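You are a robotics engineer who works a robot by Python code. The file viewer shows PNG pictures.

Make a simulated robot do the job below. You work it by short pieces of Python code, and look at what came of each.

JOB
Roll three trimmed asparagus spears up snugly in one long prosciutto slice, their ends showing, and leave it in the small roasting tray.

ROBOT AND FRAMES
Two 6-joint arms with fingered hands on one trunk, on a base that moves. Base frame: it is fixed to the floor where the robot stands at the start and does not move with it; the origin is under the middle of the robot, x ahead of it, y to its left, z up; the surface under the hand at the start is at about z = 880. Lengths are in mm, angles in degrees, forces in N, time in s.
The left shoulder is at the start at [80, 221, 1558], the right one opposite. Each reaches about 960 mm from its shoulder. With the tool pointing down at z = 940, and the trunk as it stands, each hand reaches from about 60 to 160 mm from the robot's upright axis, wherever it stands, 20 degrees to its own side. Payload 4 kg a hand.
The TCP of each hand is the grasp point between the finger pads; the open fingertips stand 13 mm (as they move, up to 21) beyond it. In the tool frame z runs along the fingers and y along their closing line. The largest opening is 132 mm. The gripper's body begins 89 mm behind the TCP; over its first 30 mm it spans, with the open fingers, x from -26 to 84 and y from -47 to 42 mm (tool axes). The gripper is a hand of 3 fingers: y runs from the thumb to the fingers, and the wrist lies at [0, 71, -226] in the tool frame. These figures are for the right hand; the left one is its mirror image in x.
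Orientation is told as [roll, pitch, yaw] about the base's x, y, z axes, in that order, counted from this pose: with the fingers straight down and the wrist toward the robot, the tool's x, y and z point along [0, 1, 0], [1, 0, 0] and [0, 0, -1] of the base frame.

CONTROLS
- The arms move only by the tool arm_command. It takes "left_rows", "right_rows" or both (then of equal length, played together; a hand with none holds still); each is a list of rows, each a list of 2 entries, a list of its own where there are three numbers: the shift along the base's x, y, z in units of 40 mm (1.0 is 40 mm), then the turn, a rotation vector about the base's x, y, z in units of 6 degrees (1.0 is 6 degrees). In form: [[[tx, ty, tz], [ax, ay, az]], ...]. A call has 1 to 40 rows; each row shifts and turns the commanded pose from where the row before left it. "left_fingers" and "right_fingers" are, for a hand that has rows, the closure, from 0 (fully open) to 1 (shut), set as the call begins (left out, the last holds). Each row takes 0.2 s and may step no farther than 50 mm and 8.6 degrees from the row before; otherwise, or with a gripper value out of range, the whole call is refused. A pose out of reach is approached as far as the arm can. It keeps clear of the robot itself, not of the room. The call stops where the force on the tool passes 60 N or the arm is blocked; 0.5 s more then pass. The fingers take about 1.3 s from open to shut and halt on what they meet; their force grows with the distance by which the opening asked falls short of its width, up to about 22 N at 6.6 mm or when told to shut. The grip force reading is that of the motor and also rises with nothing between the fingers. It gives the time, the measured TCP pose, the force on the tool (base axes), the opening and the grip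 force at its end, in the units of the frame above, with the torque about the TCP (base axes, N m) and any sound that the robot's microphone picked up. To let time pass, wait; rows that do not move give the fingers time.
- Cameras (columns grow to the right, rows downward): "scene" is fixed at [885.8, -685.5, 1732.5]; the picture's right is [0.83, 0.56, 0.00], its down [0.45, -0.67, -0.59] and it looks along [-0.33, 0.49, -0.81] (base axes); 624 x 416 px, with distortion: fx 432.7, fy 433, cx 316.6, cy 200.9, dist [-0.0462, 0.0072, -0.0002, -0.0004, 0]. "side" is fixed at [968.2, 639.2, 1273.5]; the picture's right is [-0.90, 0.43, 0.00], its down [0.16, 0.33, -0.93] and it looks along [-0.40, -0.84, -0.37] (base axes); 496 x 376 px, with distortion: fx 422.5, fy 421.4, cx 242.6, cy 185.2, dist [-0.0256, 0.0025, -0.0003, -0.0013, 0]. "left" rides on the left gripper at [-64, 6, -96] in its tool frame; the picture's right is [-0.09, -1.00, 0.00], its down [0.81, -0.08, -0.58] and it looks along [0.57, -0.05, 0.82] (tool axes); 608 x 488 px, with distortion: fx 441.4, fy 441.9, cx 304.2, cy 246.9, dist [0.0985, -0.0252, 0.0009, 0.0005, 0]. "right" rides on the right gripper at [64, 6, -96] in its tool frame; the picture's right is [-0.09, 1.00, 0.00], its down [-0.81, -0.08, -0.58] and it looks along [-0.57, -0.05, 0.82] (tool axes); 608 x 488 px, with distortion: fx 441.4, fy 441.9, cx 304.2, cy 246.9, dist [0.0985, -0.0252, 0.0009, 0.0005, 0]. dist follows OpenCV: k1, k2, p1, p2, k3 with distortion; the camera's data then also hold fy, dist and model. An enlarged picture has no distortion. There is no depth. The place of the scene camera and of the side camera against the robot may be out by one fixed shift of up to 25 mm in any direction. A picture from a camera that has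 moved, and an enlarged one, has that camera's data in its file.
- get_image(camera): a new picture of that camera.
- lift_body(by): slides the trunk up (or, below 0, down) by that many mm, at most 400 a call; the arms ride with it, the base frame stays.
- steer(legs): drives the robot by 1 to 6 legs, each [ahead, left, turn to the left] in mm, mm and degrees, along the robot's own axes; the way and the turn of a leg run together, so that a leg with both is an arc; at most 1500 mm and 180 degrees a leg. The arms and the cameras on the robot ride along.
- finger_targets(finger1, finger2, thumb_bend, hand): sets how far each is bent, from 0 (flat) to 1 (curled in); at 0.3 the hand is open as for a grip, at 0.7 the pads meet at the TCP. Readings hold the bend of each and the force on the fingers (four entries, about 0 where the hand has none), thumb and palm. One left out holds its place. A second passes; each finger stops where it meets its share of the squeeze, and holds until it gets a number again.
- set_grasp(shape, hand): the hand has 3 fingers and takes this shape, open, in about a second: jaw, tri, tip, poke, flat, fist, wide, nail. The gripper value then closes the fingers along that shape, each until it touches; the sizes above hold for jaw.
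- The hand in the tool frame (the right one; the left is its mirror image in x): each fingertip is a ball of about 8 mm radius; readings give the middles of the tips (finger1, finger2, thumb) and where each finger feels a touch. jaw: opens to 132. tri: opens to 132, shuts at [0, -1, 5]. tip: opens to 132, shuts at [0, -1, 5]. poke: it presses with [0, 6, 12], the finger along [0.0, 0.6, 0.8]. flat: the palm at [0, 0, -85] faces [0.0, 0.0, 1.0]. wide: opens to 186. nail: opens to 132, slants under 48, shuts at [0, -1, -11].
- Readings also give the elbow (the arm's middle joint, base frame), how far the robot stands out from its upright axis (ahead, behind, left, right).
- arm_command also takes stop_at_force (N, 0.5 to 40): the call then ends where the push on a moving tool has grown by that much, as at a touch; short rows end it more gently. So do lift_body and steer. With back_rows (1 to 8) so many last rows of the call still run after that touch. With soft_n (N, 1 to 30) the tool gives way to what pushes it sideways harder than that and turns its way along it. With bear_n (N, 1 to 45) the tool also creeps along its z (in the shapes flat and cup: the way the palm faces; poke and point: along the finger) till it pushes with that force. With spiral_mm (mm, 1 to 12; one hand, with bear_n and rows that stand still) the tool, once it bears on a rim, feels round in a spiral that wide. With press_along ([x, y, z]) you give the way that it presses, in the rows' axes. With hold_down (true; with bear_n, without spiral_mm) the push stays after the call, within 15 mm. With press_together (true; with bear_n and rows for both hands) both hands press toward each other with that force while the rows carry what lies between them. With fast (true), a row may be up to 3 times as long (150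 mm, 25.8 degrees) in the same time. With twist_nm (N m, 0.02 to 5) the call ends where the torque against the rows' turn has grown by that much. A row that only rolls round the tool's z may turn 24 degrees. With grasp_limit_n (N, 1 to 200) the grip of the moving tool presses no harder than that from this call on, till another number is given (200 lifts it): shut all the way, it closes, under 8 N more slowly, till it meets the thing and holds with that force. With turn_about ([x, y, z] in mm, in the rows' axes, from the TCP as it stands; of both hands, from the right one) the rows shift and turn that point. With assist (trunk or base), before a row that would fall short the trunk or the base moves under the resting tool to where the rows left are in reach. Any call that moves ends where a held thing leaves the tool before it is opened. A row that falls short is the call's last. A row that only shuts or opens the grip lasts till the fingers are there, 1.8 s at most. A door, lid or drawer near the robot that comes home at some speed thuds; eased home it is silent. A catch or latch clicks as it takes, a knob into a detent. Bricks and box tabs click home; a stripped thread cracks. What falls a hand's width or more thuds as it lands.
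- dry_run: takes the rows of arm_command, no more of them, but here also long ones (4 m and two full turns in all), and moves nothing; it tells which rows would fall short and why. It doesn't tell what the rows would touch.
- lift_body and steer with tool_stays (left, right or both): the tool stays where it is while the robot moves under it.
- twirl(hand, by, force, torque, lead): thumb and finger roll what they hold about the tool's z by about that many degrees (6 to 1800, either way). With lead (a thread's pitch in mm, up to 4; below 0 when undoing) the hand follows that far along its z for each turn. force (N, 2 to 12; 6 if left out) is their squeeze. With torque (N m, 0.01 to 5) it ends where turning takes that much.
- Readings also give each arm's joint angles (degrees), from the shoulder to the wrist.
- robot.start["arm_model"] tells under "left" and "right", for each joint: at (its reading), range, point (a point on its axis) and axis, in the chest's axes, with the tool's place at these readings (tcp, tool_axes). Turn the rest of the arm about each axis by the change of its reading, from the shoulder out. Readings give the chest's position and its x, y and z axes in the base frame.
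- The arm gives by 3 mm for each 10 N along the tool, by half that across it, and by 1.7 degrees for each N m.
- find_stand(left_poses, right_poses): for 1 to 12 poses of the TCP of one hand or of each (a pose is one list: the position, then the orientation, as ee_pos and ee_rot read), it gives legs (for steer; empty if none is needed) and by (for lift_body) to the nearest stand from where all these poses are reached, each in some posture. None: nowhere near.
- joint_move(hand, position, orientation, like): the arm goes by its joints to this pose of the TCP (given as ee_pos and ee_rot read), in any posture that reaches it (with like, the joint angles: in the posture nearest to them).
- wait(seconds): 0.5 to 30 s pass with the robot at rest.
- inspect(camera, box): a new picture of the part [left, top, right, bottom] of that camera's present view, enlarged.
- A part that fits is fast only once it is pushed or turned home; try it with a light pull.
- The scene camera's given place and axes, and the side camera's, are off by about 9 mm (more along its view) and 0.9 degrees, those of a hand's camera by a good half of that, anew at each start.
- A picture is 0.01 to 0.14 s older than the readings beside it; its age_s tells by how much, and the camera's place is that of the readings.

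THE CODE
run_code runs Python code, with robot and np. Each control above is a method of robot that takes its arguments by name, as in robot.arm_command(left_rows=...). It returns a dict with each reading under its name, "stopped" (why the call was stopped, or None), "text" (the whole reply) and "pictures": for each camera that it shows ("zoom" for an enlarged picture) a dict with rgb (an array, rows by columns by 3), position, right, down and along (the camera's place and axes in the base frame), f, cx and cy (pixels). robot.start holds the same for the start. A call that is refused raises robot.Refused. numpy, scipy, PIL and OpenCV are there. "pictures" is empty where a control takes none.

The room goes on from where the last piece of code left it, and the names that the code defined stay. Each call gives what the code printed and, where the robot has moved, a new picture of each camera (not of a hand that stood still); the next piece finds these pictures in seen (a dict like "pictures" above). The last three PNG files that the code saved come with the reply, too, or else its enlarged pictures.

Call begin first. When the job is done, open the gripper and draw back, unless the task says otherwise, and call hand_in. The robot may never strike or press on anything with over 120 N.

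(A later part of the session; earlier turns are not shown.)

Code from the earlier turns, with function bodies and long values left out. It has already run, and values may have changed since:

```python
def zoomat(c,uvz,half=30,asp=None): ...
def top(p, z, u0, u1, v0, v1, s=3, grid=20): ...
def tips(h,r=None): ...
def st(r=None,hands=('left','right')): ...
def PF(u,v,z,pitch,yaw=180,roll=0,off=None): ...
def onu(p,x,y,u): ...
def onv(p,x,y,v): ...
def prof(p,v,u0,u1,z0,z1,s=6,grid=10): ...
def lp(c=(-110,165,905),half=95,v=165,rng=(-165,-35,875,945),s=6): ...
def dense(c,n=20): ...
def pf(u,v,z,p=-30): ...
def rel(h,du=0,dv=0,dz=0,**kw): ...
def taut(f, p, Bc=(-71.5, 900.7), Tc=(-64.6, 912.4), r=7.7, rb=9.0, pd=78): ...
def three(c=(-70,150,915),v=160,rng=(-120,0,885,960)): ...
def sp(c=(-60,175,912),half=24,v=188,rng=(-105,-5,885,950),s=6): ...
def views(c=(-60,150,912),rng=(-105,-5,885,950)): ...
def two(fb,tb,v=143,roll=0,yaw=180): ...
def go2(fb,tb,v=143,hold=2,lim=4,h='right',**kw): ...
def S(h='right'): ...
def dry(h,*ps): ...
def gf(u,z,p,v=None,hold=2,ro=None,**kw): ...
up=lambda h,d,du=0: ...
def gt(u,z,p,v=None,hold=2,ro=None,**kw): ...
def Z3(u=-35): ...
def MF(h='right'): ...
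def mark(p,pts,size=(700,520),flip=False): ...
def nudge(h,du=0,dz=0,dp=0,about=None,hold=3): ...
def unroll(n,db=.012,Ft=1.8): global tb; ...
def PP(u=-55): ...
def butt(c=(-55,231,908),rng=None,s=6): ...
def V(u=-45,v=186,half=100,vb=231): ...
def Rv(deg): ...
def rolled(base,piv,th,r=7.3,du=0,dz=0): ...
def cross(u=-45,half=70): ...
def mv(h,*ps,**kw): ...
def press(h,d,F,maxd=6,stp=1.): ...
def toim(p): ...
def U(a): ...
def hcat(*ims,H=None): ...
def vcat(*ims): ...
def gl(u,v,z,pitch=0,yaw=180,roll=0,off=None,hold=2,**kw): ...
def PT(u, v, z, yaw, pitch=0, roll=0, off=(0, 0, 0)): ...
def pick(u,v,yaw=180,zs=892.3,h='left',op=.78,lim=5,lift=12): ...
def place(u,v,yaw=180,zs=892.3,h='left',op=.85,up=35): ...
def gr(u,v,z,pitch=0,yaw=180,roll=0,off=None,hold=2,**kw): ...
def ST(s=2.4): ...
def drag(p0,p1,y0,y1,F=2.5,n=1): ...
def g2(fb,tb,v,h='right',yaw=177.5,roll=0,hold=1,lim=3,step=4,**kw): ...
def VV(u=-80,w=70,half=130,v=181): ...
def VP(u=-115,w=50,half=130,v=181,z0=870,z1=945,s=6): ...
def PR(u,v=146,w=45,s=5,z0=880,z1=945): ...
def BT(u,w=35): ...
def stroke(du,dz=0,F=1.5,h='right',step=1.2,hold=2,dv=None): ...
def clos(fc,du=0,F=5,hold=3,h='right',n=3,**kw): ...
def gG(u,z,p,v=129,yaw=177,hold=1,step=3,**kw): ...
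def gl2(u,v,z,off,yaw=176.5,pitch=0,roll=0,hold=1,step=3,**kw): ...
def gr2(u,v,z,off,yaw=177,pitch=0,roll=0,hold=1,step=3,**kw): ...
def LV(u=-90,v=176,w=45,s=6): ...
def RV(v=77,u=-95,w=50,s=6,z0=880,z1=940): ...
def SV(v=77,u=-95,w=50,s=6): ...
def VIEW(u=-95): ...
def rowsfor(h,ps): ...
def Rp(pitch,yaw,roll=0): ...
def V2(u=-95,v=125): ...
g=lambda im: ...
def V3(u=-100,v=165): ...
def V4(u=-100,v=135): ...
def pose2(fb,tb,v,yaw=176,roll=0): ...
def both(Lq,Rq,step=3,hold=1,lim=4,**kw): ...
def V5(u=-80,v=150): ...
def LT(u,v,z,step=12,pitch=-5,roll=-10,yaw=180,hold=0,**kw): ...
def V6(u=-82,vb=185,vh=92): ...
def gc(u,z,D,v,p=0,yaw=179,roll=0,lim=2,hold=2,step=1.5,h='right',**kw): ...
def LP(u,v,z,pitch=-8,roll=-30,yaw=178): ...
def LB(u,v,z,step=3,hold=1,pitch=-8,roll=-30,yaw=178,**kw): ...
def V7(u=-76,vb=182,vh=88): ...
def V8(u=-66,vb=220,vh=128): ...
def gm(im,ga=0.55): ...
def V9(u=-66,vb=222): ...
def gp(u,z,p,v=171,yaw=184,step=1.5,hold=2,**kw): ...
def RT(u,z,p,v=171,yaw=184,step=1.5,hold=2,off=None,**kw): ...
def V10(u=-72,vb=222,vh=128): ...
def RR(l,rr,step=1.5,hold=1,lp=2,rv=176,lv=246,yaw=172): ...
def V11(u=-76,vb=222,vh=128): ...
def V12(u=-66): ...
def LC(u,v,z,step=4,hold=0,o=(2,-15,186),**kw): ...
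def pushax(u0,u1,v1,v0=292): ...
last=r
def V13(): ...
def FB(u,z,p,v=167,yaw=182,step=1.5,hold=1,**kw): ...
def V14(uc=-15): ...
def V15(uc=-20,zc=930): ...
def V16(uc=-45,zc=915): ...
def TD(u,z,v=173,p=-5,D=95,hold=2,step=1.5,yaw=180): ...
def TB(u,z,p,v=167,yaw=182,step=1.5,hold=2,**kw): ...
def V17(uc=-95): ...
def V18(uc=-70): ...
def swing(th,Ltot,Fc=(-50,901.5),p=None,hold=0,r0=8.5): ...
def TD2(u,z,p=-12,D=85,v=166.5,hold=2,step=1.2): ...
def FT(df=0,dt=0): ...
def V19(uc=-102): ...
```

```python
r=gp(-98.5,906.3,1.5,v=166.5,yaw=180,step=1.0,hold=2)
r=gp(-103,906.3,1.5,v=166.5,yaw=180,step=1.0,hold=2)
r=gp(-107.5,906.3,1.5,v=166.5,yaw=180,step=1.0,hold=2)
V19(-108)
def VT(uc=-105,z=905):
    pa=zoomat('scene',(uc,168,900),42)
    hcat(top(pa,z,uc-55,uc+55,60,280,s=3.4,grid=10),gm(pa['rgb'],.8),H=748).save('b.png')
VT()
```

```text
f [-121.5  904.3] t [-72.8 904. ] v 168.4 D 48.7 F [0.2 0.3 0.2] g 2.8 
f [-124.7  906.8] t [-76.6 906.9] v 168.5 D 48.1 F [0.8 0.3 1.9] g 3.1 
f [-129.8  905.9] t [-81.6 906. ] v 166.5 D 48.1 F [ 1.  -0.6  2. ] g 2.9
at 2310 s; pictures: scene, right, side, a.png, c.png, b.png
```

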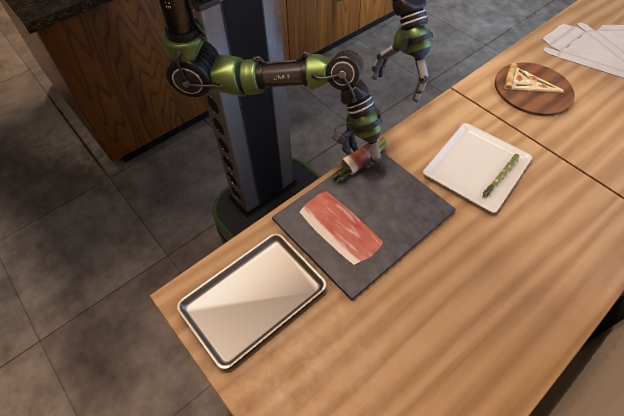

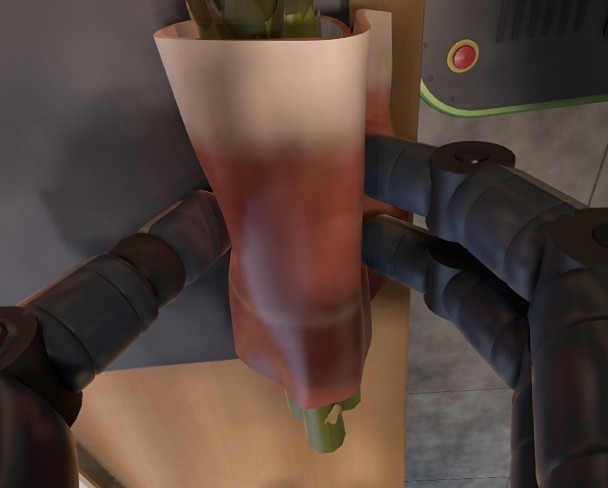

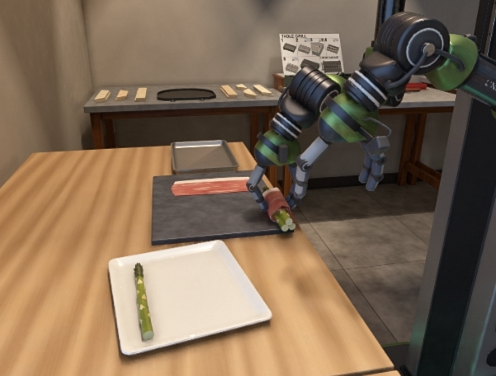

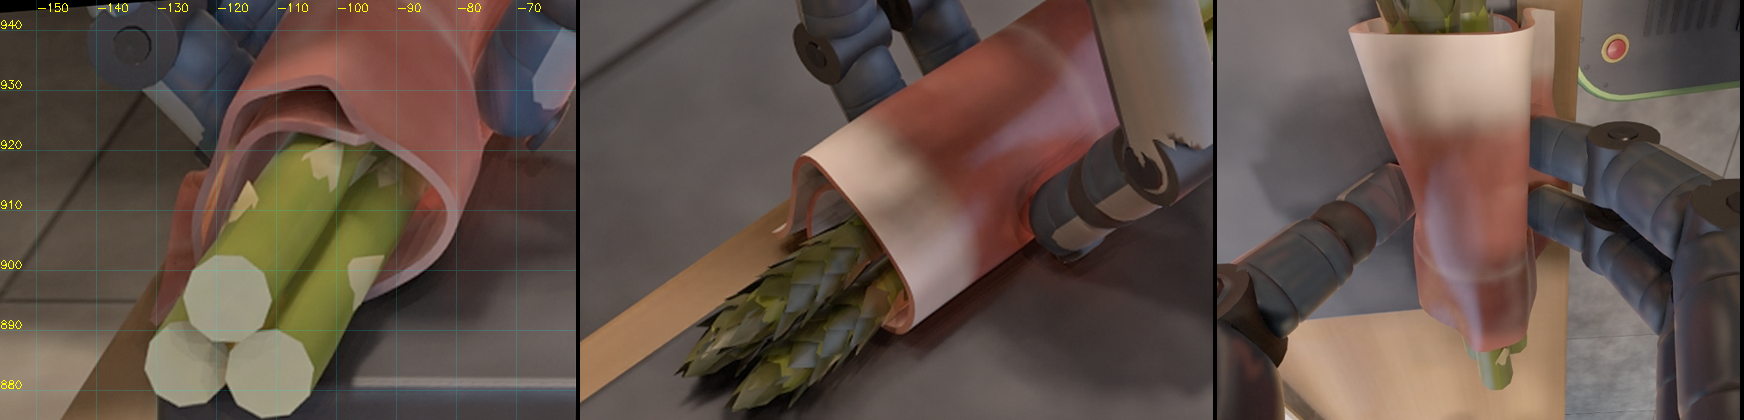

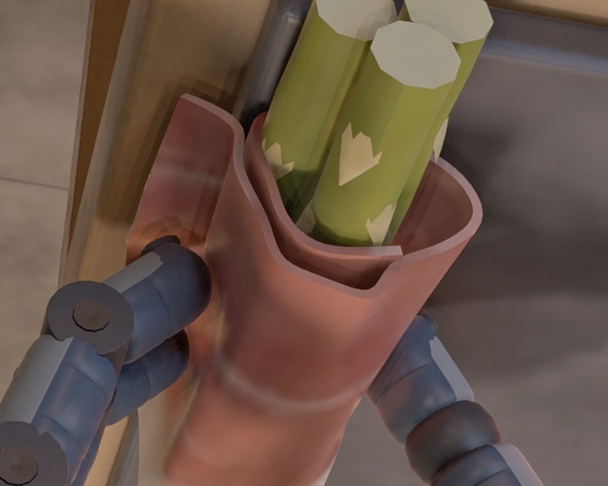

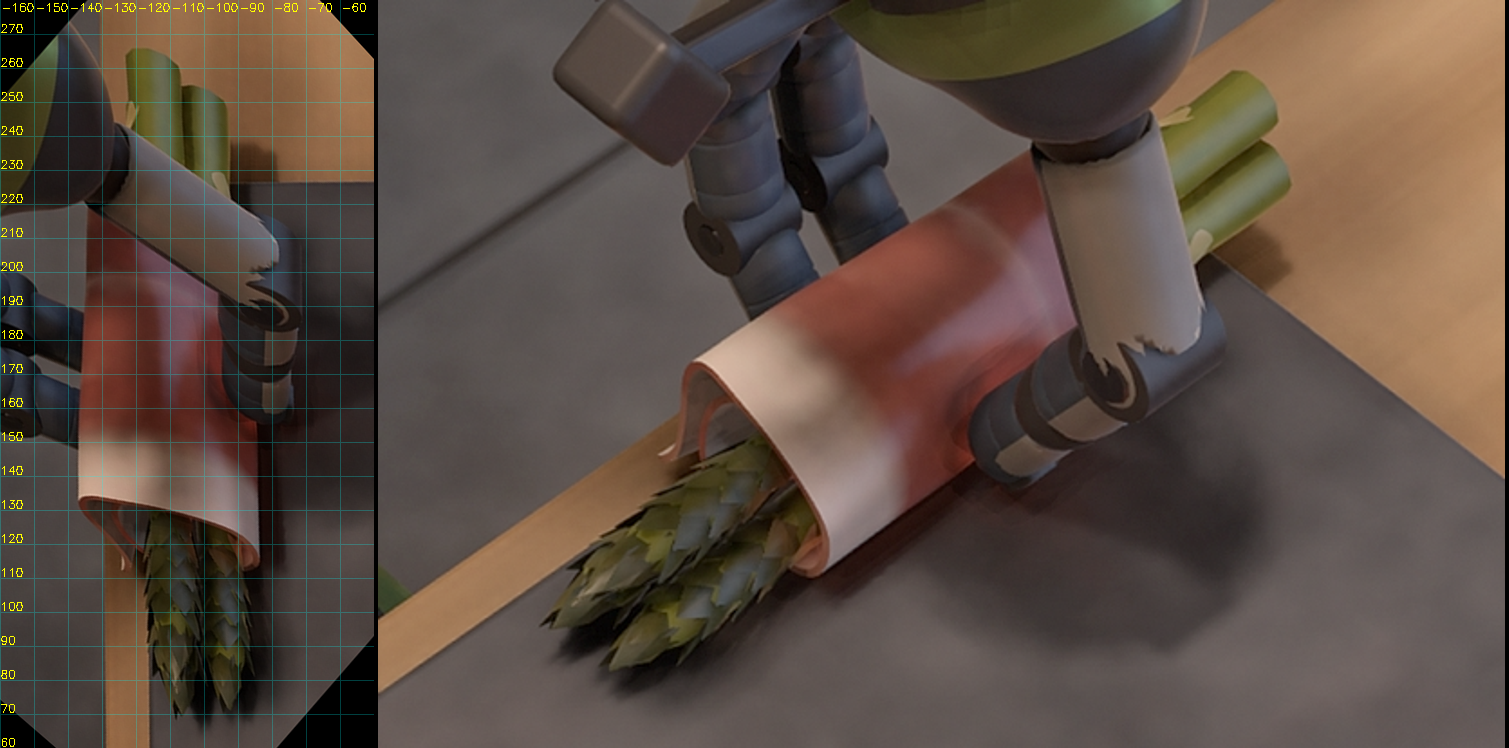

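```python
FT(-0.035)
def TBm(u,z,p,**kw):
    # thumb pose
    return TB(u,z,p,v=166.5,yaw=180,step=1.0,**kw)
r=TBm(-81.5,905.5,-5,hold=1)
r=TBm(-81.5,905.5,-9.5,hold=2)
V19(-112)
```

```text
FT [0.59, 0.58, 0.6] f [-135.9  166.9  905. ] t [-83.6 167.1 907.2] g 0.1
f [-133.6  167.2  897.6] t [-81.4 167.1 904.9] F None ff [0.  0.1 0. ] 
f [-133.7  166.1  893.4] t [-82.2 166.1 904.5] F [-0.3 -0.1  1.5] ff [0.  0.1 0. ]
at 2316 s; pictures: scene, right, side, a.png, c.png
```

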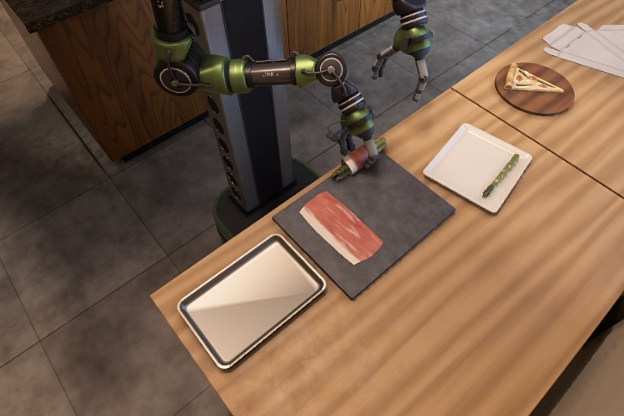

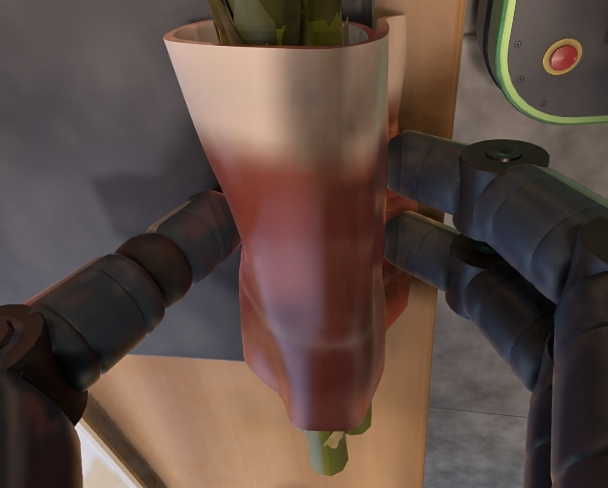

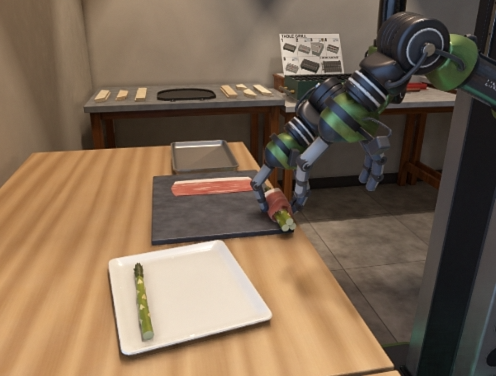

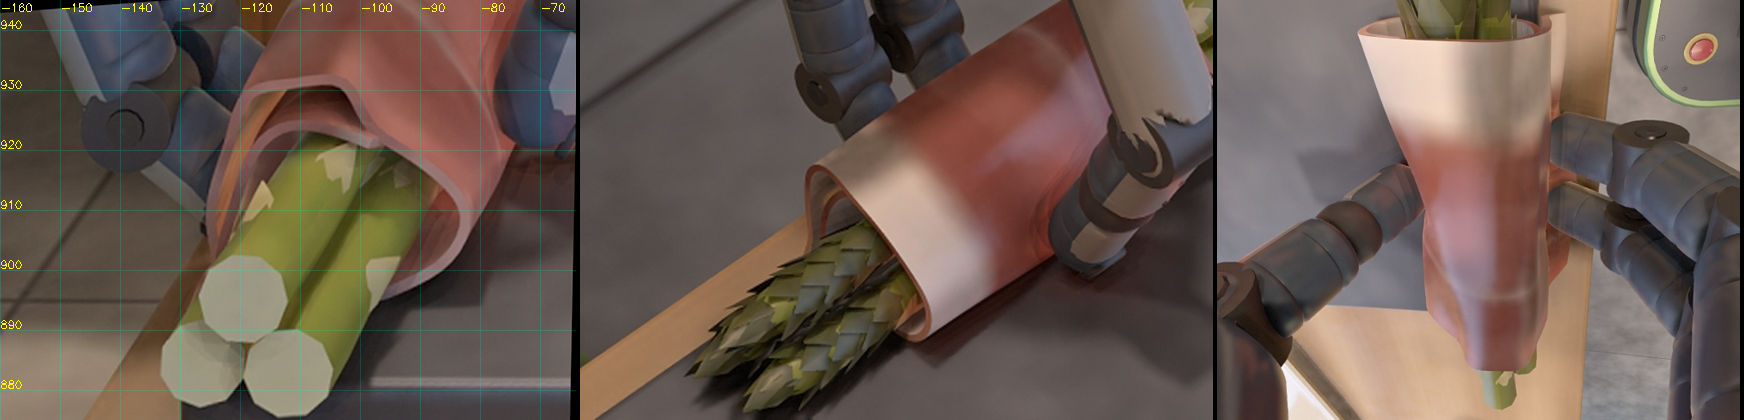

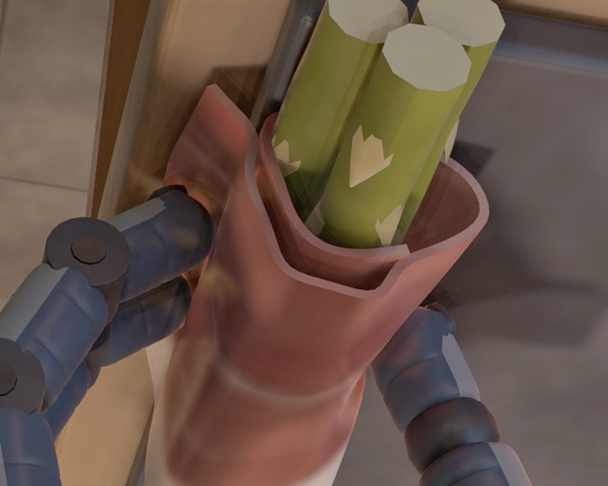

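```python
FT(-0.035)
r=robot.wait(seconds=0.6); last.update(r); print(MF('right'))
V19(-112)
```

```text
FT [0.55, 0.55, 0.6] f [-138.   166.   892.4] t [-81.8 166.1 904.3] g 0.0
[ 0.2 -0.2  0.3]
at 2318 s; pictures: scene, right, side, a.png, c.png
```

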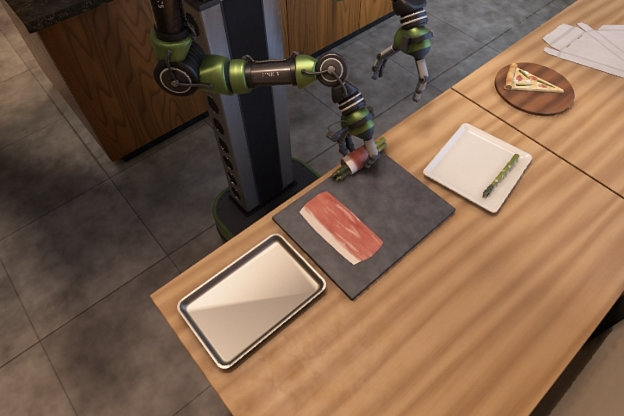

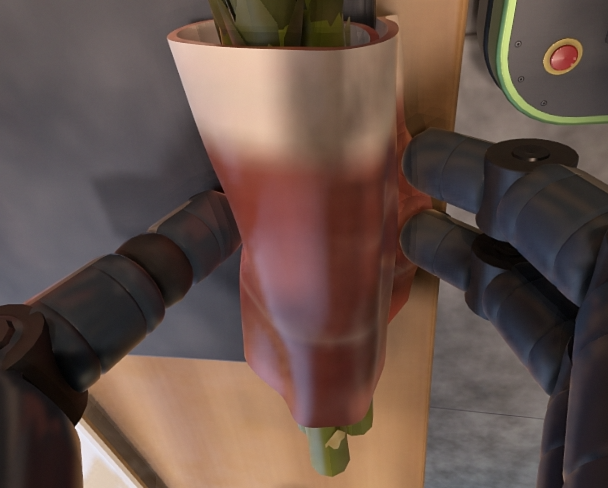

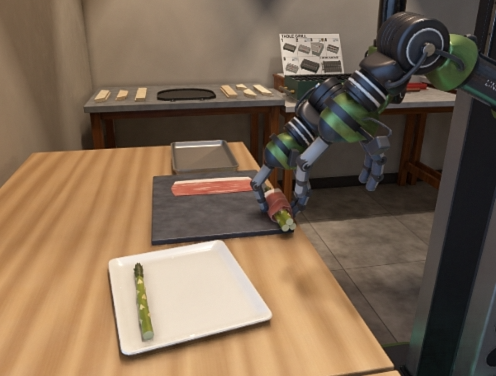

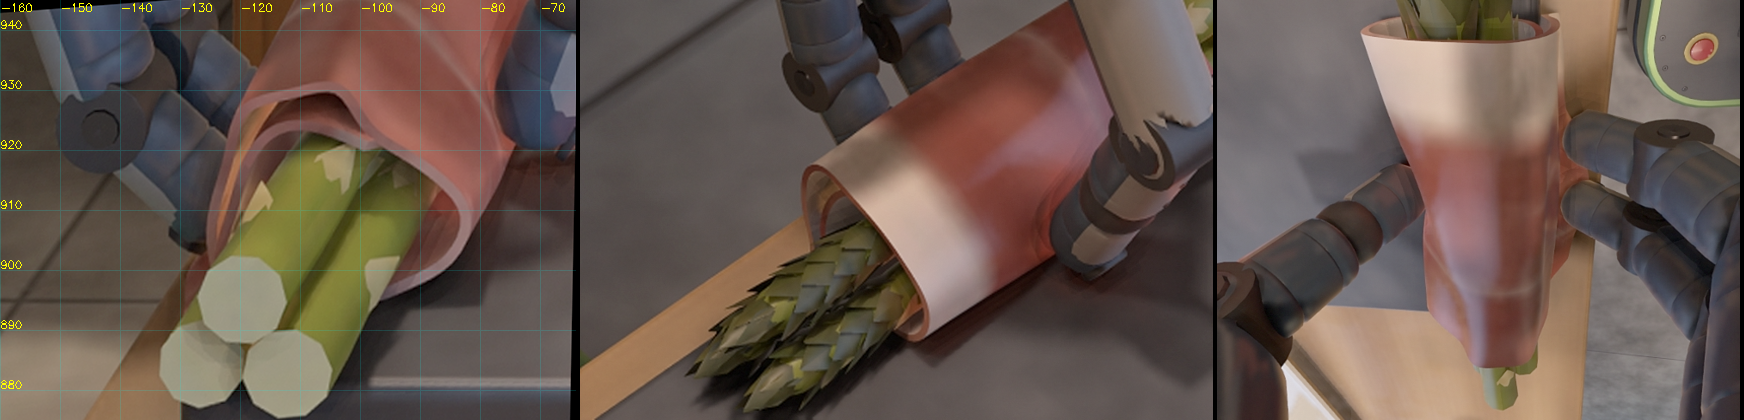

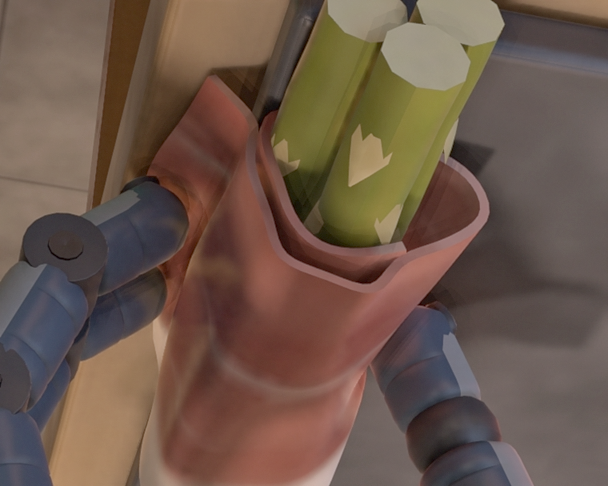

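```python
def fing(): return tips('right')[:2].mean(0)
def FTu(u):
    # move the two fingers along u to about u
    d=(u-fing()[0])/125.
    if abs(d)>0.008: FT(d)
def stroke(tu=-82,tz=905.5,u0=-134,u1=-141.5):
    TBm(tu,tz,-1,hold=0)
    FTu(u0)
    TBm(tu,tz,-7.5,hold=1)
    p=-9.0
    for k in range(6):
        TBm(tu,tz,p,hold=2)
        if MF('right')[2]>1.3 or fing()[2]<890: break
        p-=1.0
    FTu(u1)
    r=robot.wait(seconds=0.5); last.update(r); print(MF('right'))
stroke()
V19(-112)
```

```text
R uvz [-105.4  166.   905.8] pyr [ -5.4 179.9   0.2] F [ 0.2  0.9 -0.3] w 44.1 gf 0.0 ff [0.0, 0.0, 0.0, 0.0, 0.1, 0.0] | cmd [-105.4  166.   905.8]
STOPPED stopped in row 4 (right hand): the held thing left the tool; the commanded pose is now the measured one
f [-142.3  168.5  903.9] t [-84.  169.  906.6] F None ff [0. 0. 0.] 
FT [0.59, 0.59, 0.6] f [-135.   168.4  903.3] t [-84.2 168.8 906.8] g 0.0
f [-133.2  167.6  897. ] t [-83.3 167.5 906.3] F None ff [0.  0.  0.1] 
f [-133.3  167.4  895.8] t [-83.7 167.3 906.7] F [-1.4  1.   3.2] ff [0.1 0.1 0.1] 
FT [0.55, 0.55, 0.6] f [-136.7  166.1  894.4] t [-81.6 167.  906.2] g 0.0
[ 0.6 -0.  -0.3]
at 2325 s; pictures: scene, side, a.png, c.png
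```

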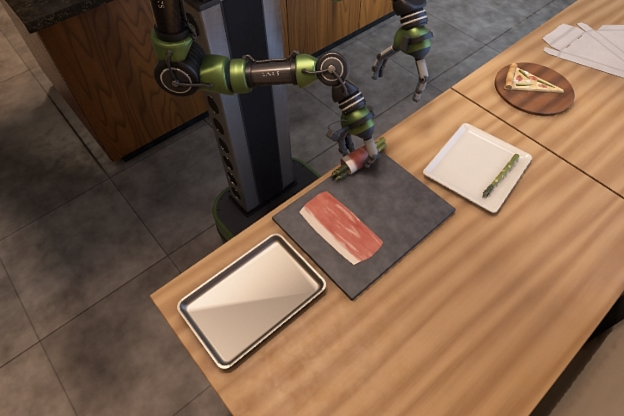

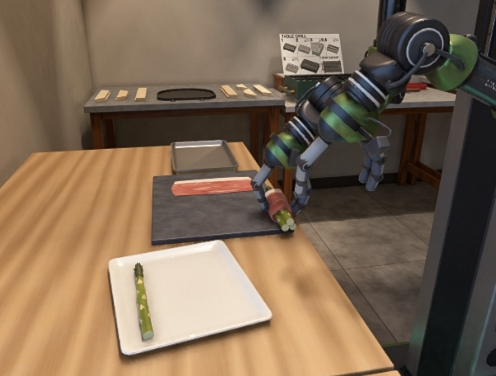

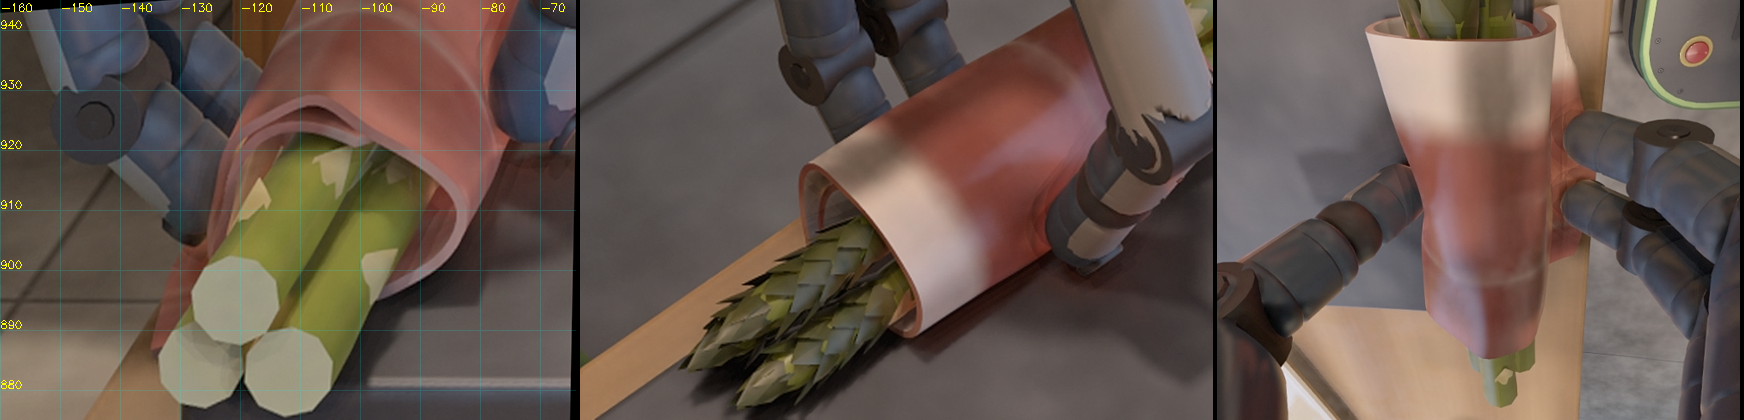

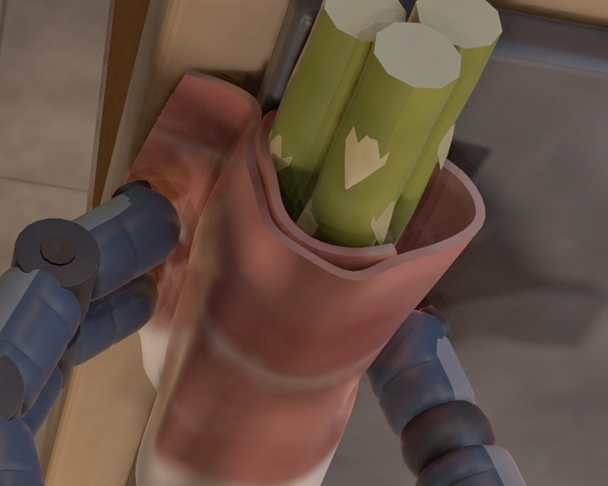

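```python
p=-10.5
for k in range(6):
    TBm(-80,905.5,p,hold=2)
    if MF('right')[2]>1.0 or fing()[2]<889.8: break
    p-=1.0
print(p)
FTu(fing()[0]-6.5)
r=robot.wait(seconds=0.5); last.update(r); print(MF('right'))
V19(-112)
```

```text
f [-140.7  167.4  891. ] t [-81.5 168.3 904.6] F [-0.1 -0.1  0.2] ff [0.  0.  0.1] 
f [-138.4  166.5  891.4] t [-79.6 167.3 906.4] F [ 0.   0.2 -0.1] ff [0. 0. 0.] 
f [-138.2  166.8  890.8] t [-79.6 167.5 906.3] F [0.1 0.2 1. ] ff [0. 0. 0.] 
f [-138.7  167.2  890.1] t [-79.3 167.8 907.1] F [-0.9  0.2  2.8] ff [0.  0.1 0. ] 
-13.5
FT [0.49, 0.51, 0.6] f [-142.4  166.5  889.6] t [-79.9 166.9 906.5] g 1.3
[ 1.7 -0.2  3.3]
at 2330 s; pictures: scene, right, side, a.png, c.png
```

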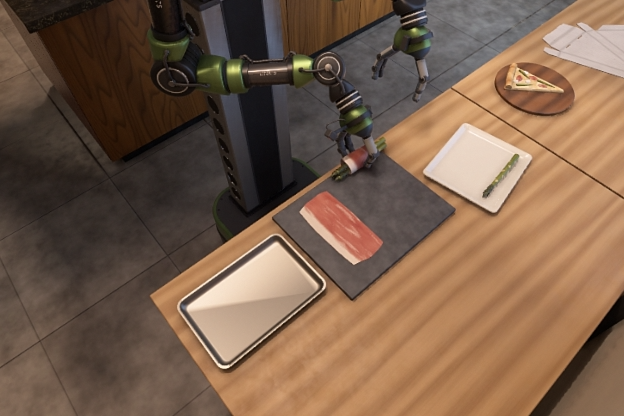

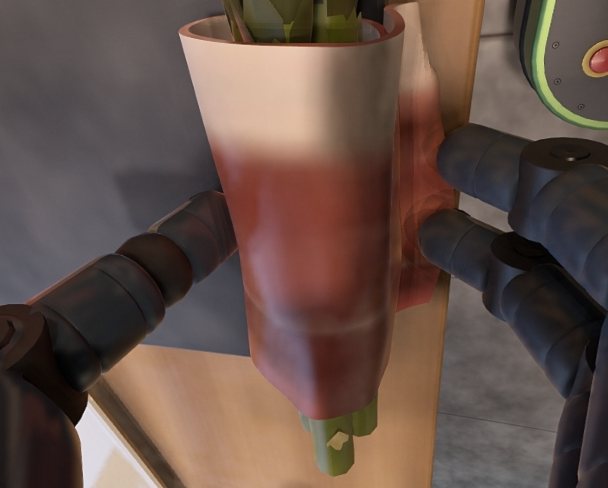

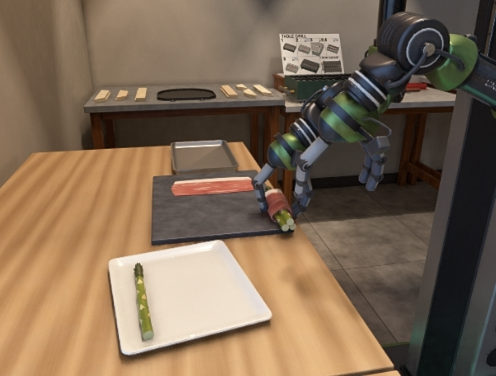

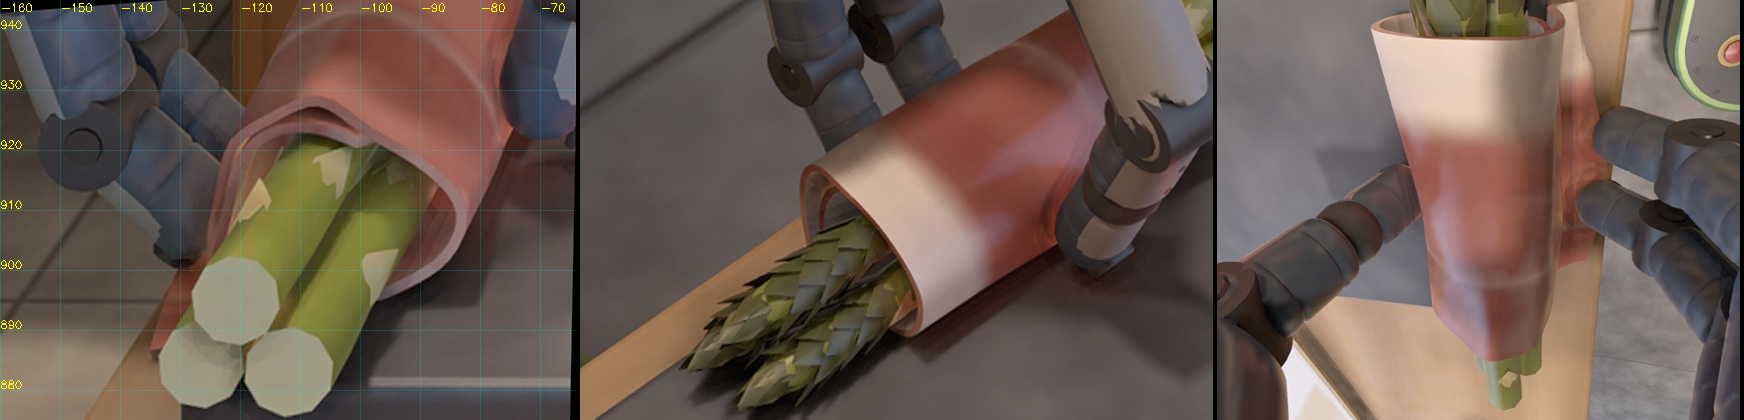

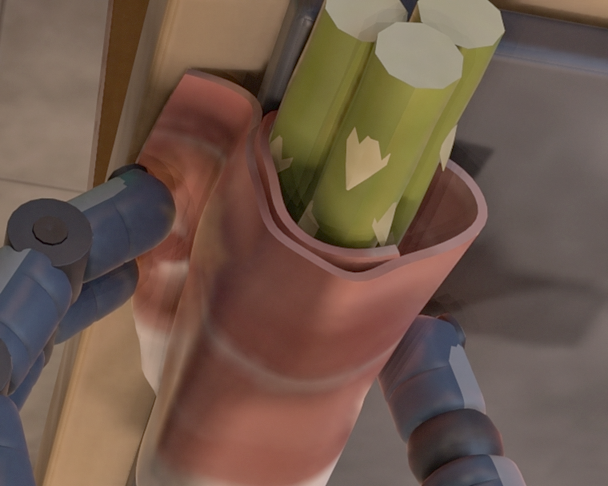

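```python
def FBm(u,z,p=-16,hold=2,step=1.0):
    return FB(u,z,p,v=166,yaw=180,step=step,hold=hold)
r=TBm(-79,908,-6,hold=1)
r=FBm(-139,901,-12,hold=1)
print(last['right_fingertips'])
FTu(-135.5)
r=FBm(-135,898,-15)
print(tips('right').round(1))
```

```text
R uvz [-105.6  167.2  904.3] pyr [-10.4 179.8  -0. ] F [-0.  -0.2 -0.1] w 57.2 gf 0.0 ff [0.0, 0.1, 0.0, 0.0, 0.0, 0.0] | cmd [-105.6  167.2  904.3]
STOPPED stopped in row 5 (right hand): the held thing left the tool; the commanded pose is now the measured one
f [-148.6  166.5  897.6] t [-77.6 166.9 908.7] F None ff [0.  0.1 0. ] 
f [-139.9  167.4  903.1] t [-70.4 168.  921.7] F None w 57.2 
[[12.2, 47.8, 6.4], [-11.9, 47.0, 6.1], [-0.4, -24.4, 2.9]]
FT [0.49, 0.49, 0.6] f [-135.7  167.1  905.4] t [-70.6 167.3 921.5] g 0.1
f [-135.6  166.7  897.7] t [-71.4 167.1 917.1] F [0.  0.4 0. ] w 52.6 
[[-136.   154.6  897.5]
 [-135.2  178.8  897.8]
 [ -71.4  167.1  917.1]]
at 2338 s; pictures: scene, right, side
```

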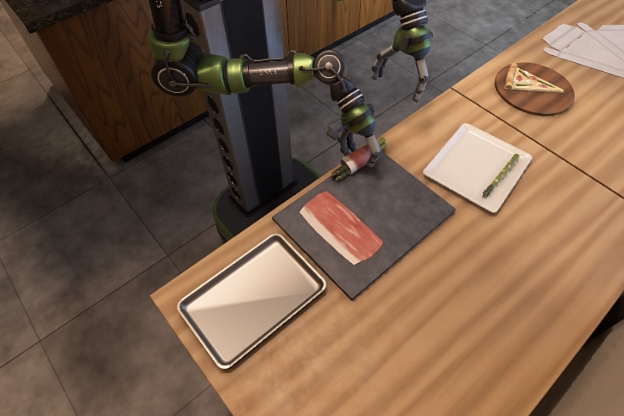

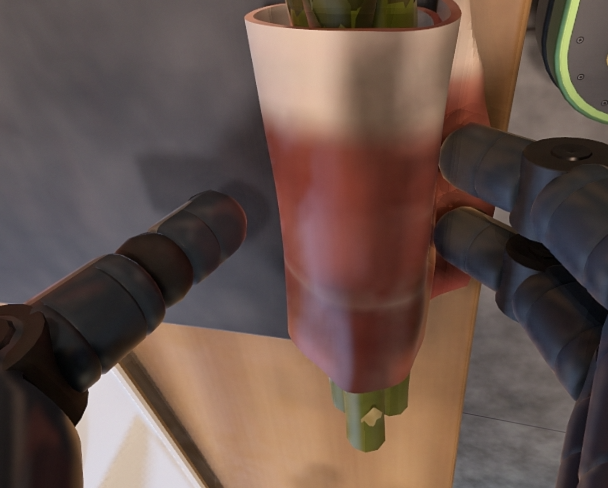

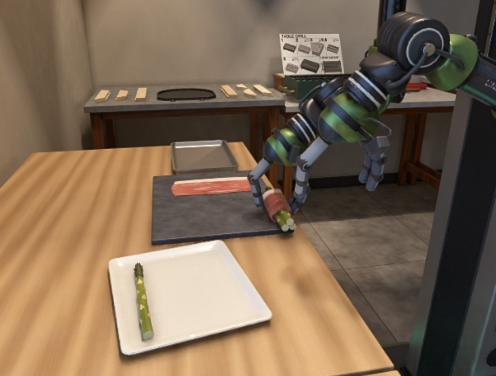

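```python
for z in (895.5,893.5,892,891,890,889):
    r=FBm(-133.6,z,-15)
    if MF('right')[2]>1.5 and fing()[2]<892: break
zz=z
V19(-112)
```

```text
f [-132.3  166.1  897.9] t [-68.1 166.4 917.3] F [-0.4  0.   0.2] w 52.6 
f [-134.   167.1  895.3] t [-69.8 167.4 914.7] F [-0.3 -0.1  0. ] w 52.7 
f [-133.9  166.3  893.8] t [-69.7 166.6 913.2] F [-0.3  0.2  0.6] w 52.4 
f [-134.7  167.   894.3] t [-70.5 167.3 913.7] F [ 0.   0.1 -0.2] w 52.4 
f [-135.4  166.6  892.2] t [-71.2 166.9 911.6] F [-0.9  0.3  0.3] w 52.5 
f [-133.1  167.   891.6] t [-69.  167.3 911. ] F [-0.3 -0.2  0.6] w 52.5
at 2343 s; pictures: scene, right, side, a.png, c.png
```

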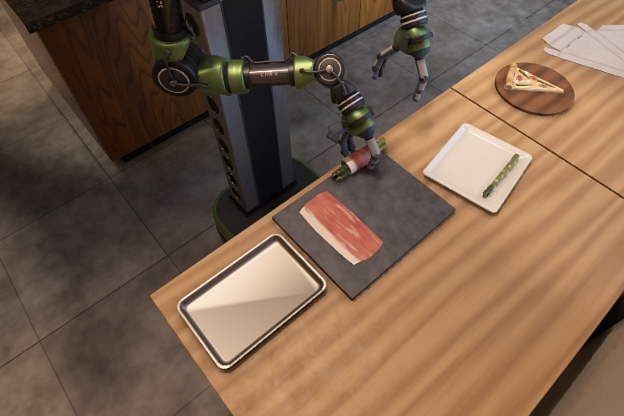

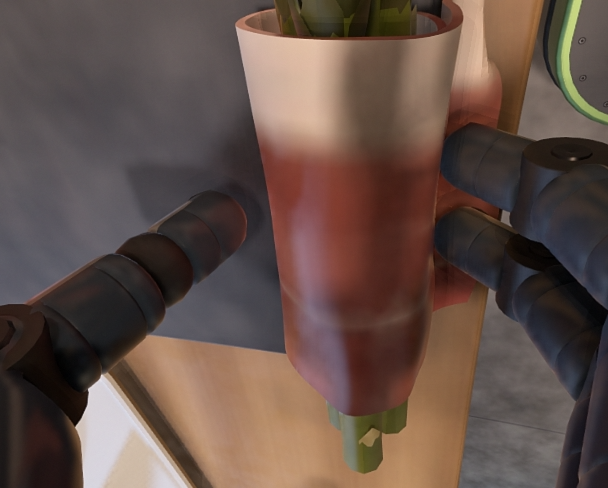

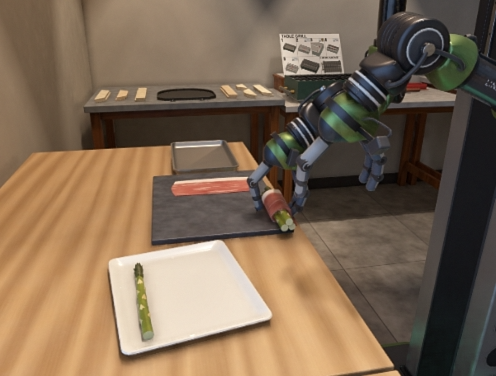

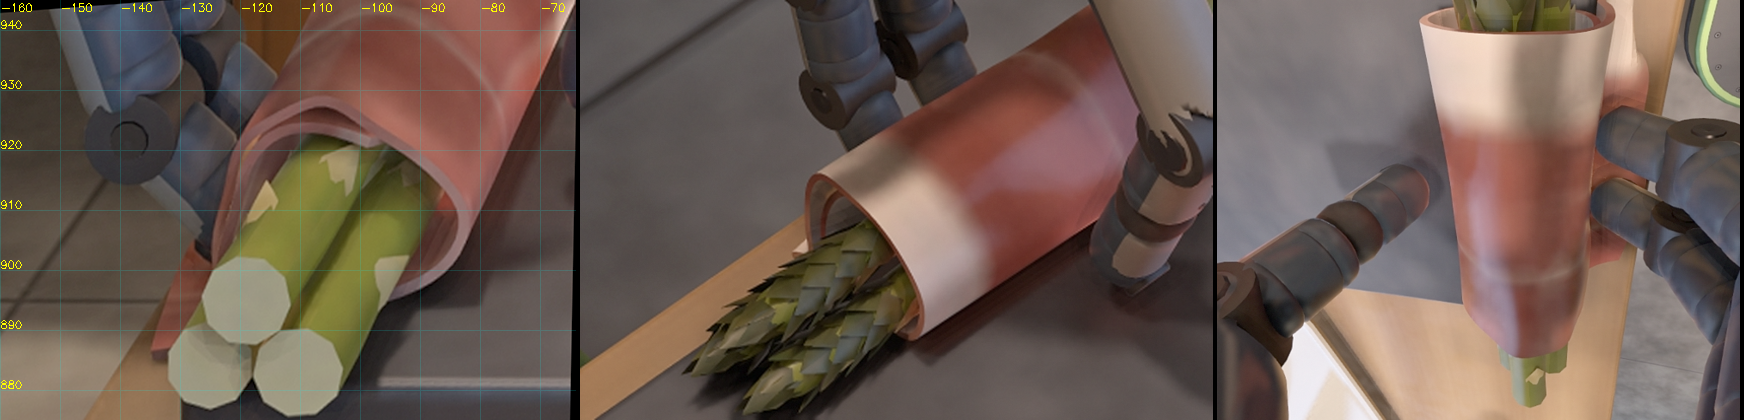

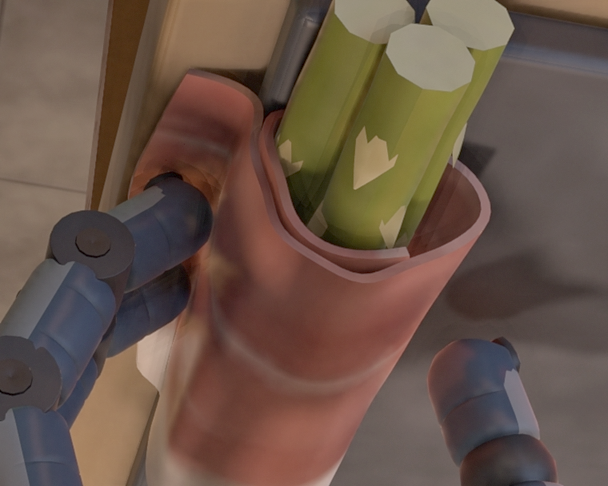

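```python
for z in (888,887,886.2):
    r=FBm(-134,z,-15)
    if MF('right')[2]>1.2: break
zz=z
for u in (-137,-140,-142.5):
    r=FBm(u,zz,-15)
V19(-112)
```

```text
f [-132.5  168.   891.3] t [-69.  167.6 910.1] F [-0.3 -0.4  2.5] w 51.8 
f [-136.   167.6  890.9] t [-73.3 167.6 910.2] F [ 2.  -0.1  2.9] w 50.6 
f [-138.7  167.   889.3] t [-76.  166.8 908.7] F [1.1 0.2 1.4] w 50.6 
f [-140.8  167.7  889.6] t [-78.  167.5 909. ] F [ 1.  -0.2  1.8] w 51.0
at 2347 s; pictures: scene, right, side, a.png, c.png
```

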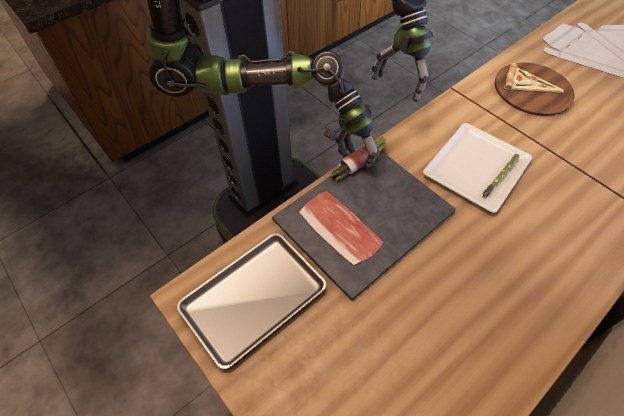

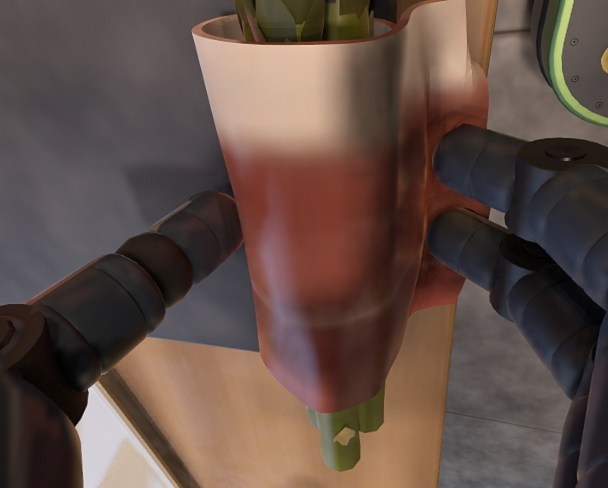

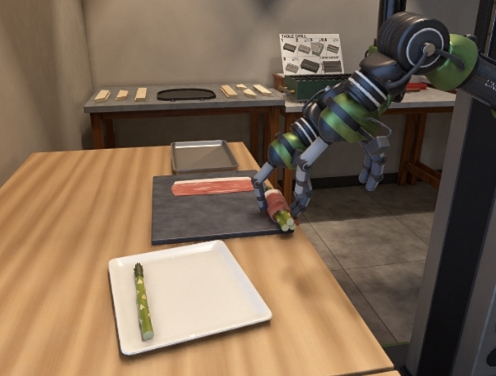

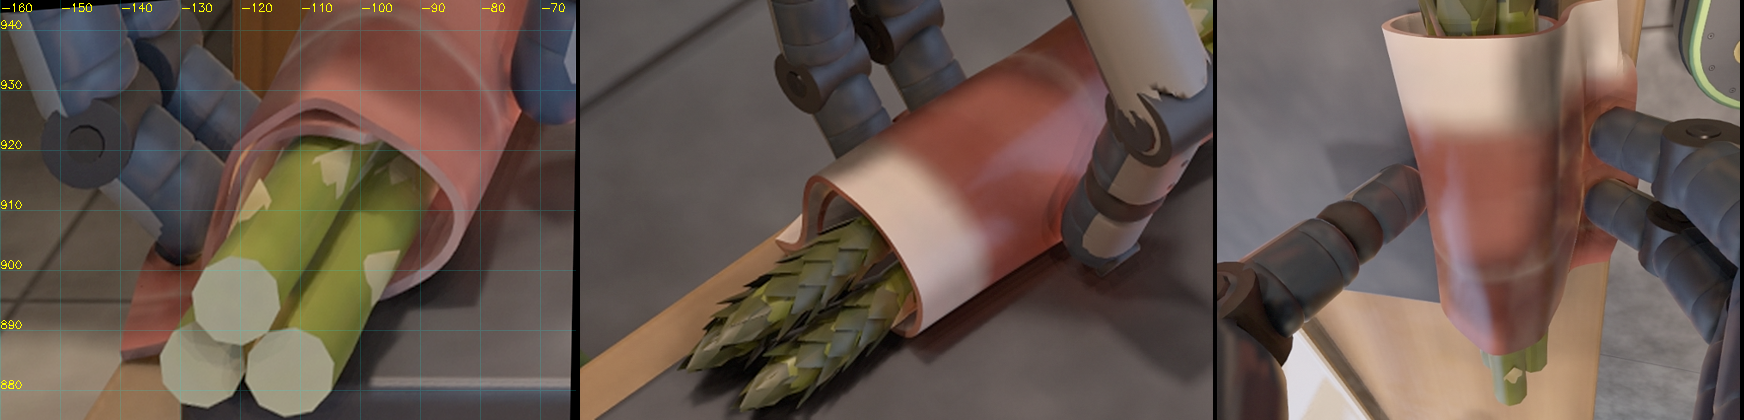

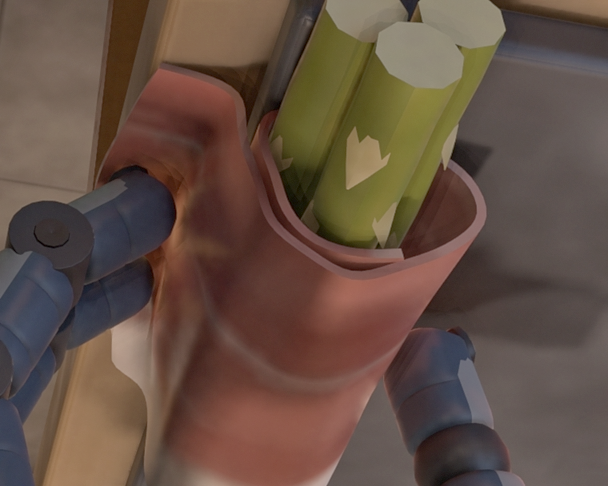

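```python
r=FBm(-142.5,900,-15,hold=0)
r=FBm(-135.5,901,-15,hold=1)
for z in (896,892,890,888.5,887.5,886.5):
    r=FBm(-134,z,-15)
    if MF('right')[2]>1.3 and fing()[2]<892.3: break
zz=z
V19(-112)
```

```text
R uvz [-104.2  165.3  910.7] pyr [-15.1 179.9   0.3] F [ 0.7 -0.1  0.2] w 52.2 gf 0.0 ff [0.0, 0.1, 0.1, 0.0, 0.0, 0.1] | cmd [-104.2  165.3  910.7]
STOPPED stopped in row 7 (right hand): the held thing left the tool; the commanded pose is now the measured one
f [-142.8  166.3  898.7] t [-79.4 166.8 918.4] F None w 52.2 
f [-135.   166.4  901.4] t [-71.5 166.8 921.1] F None w 52.2 
f [-134.9  168.2  896.5] t [-70.6 168.1 916.3] F [-0.2  0.1  0.1] w 52.2 
f [-133.1  167.5  891. ] t [-68.9 167.4 910.8] F [-0.4 -0.5  0.3] w 52.7 
f [-133.3  166.9  890.9] t [-69.1 166.8 910.7] F [-0.2 -0.   0.4] w 52.7 
f [-133.6  165.9  890.7] t [-69.5 166.1 910. ] F [-0.2 -0.4  2.6] w 52.3
at 2357 s; pictures: scene, right, side, a.png, c.png
```

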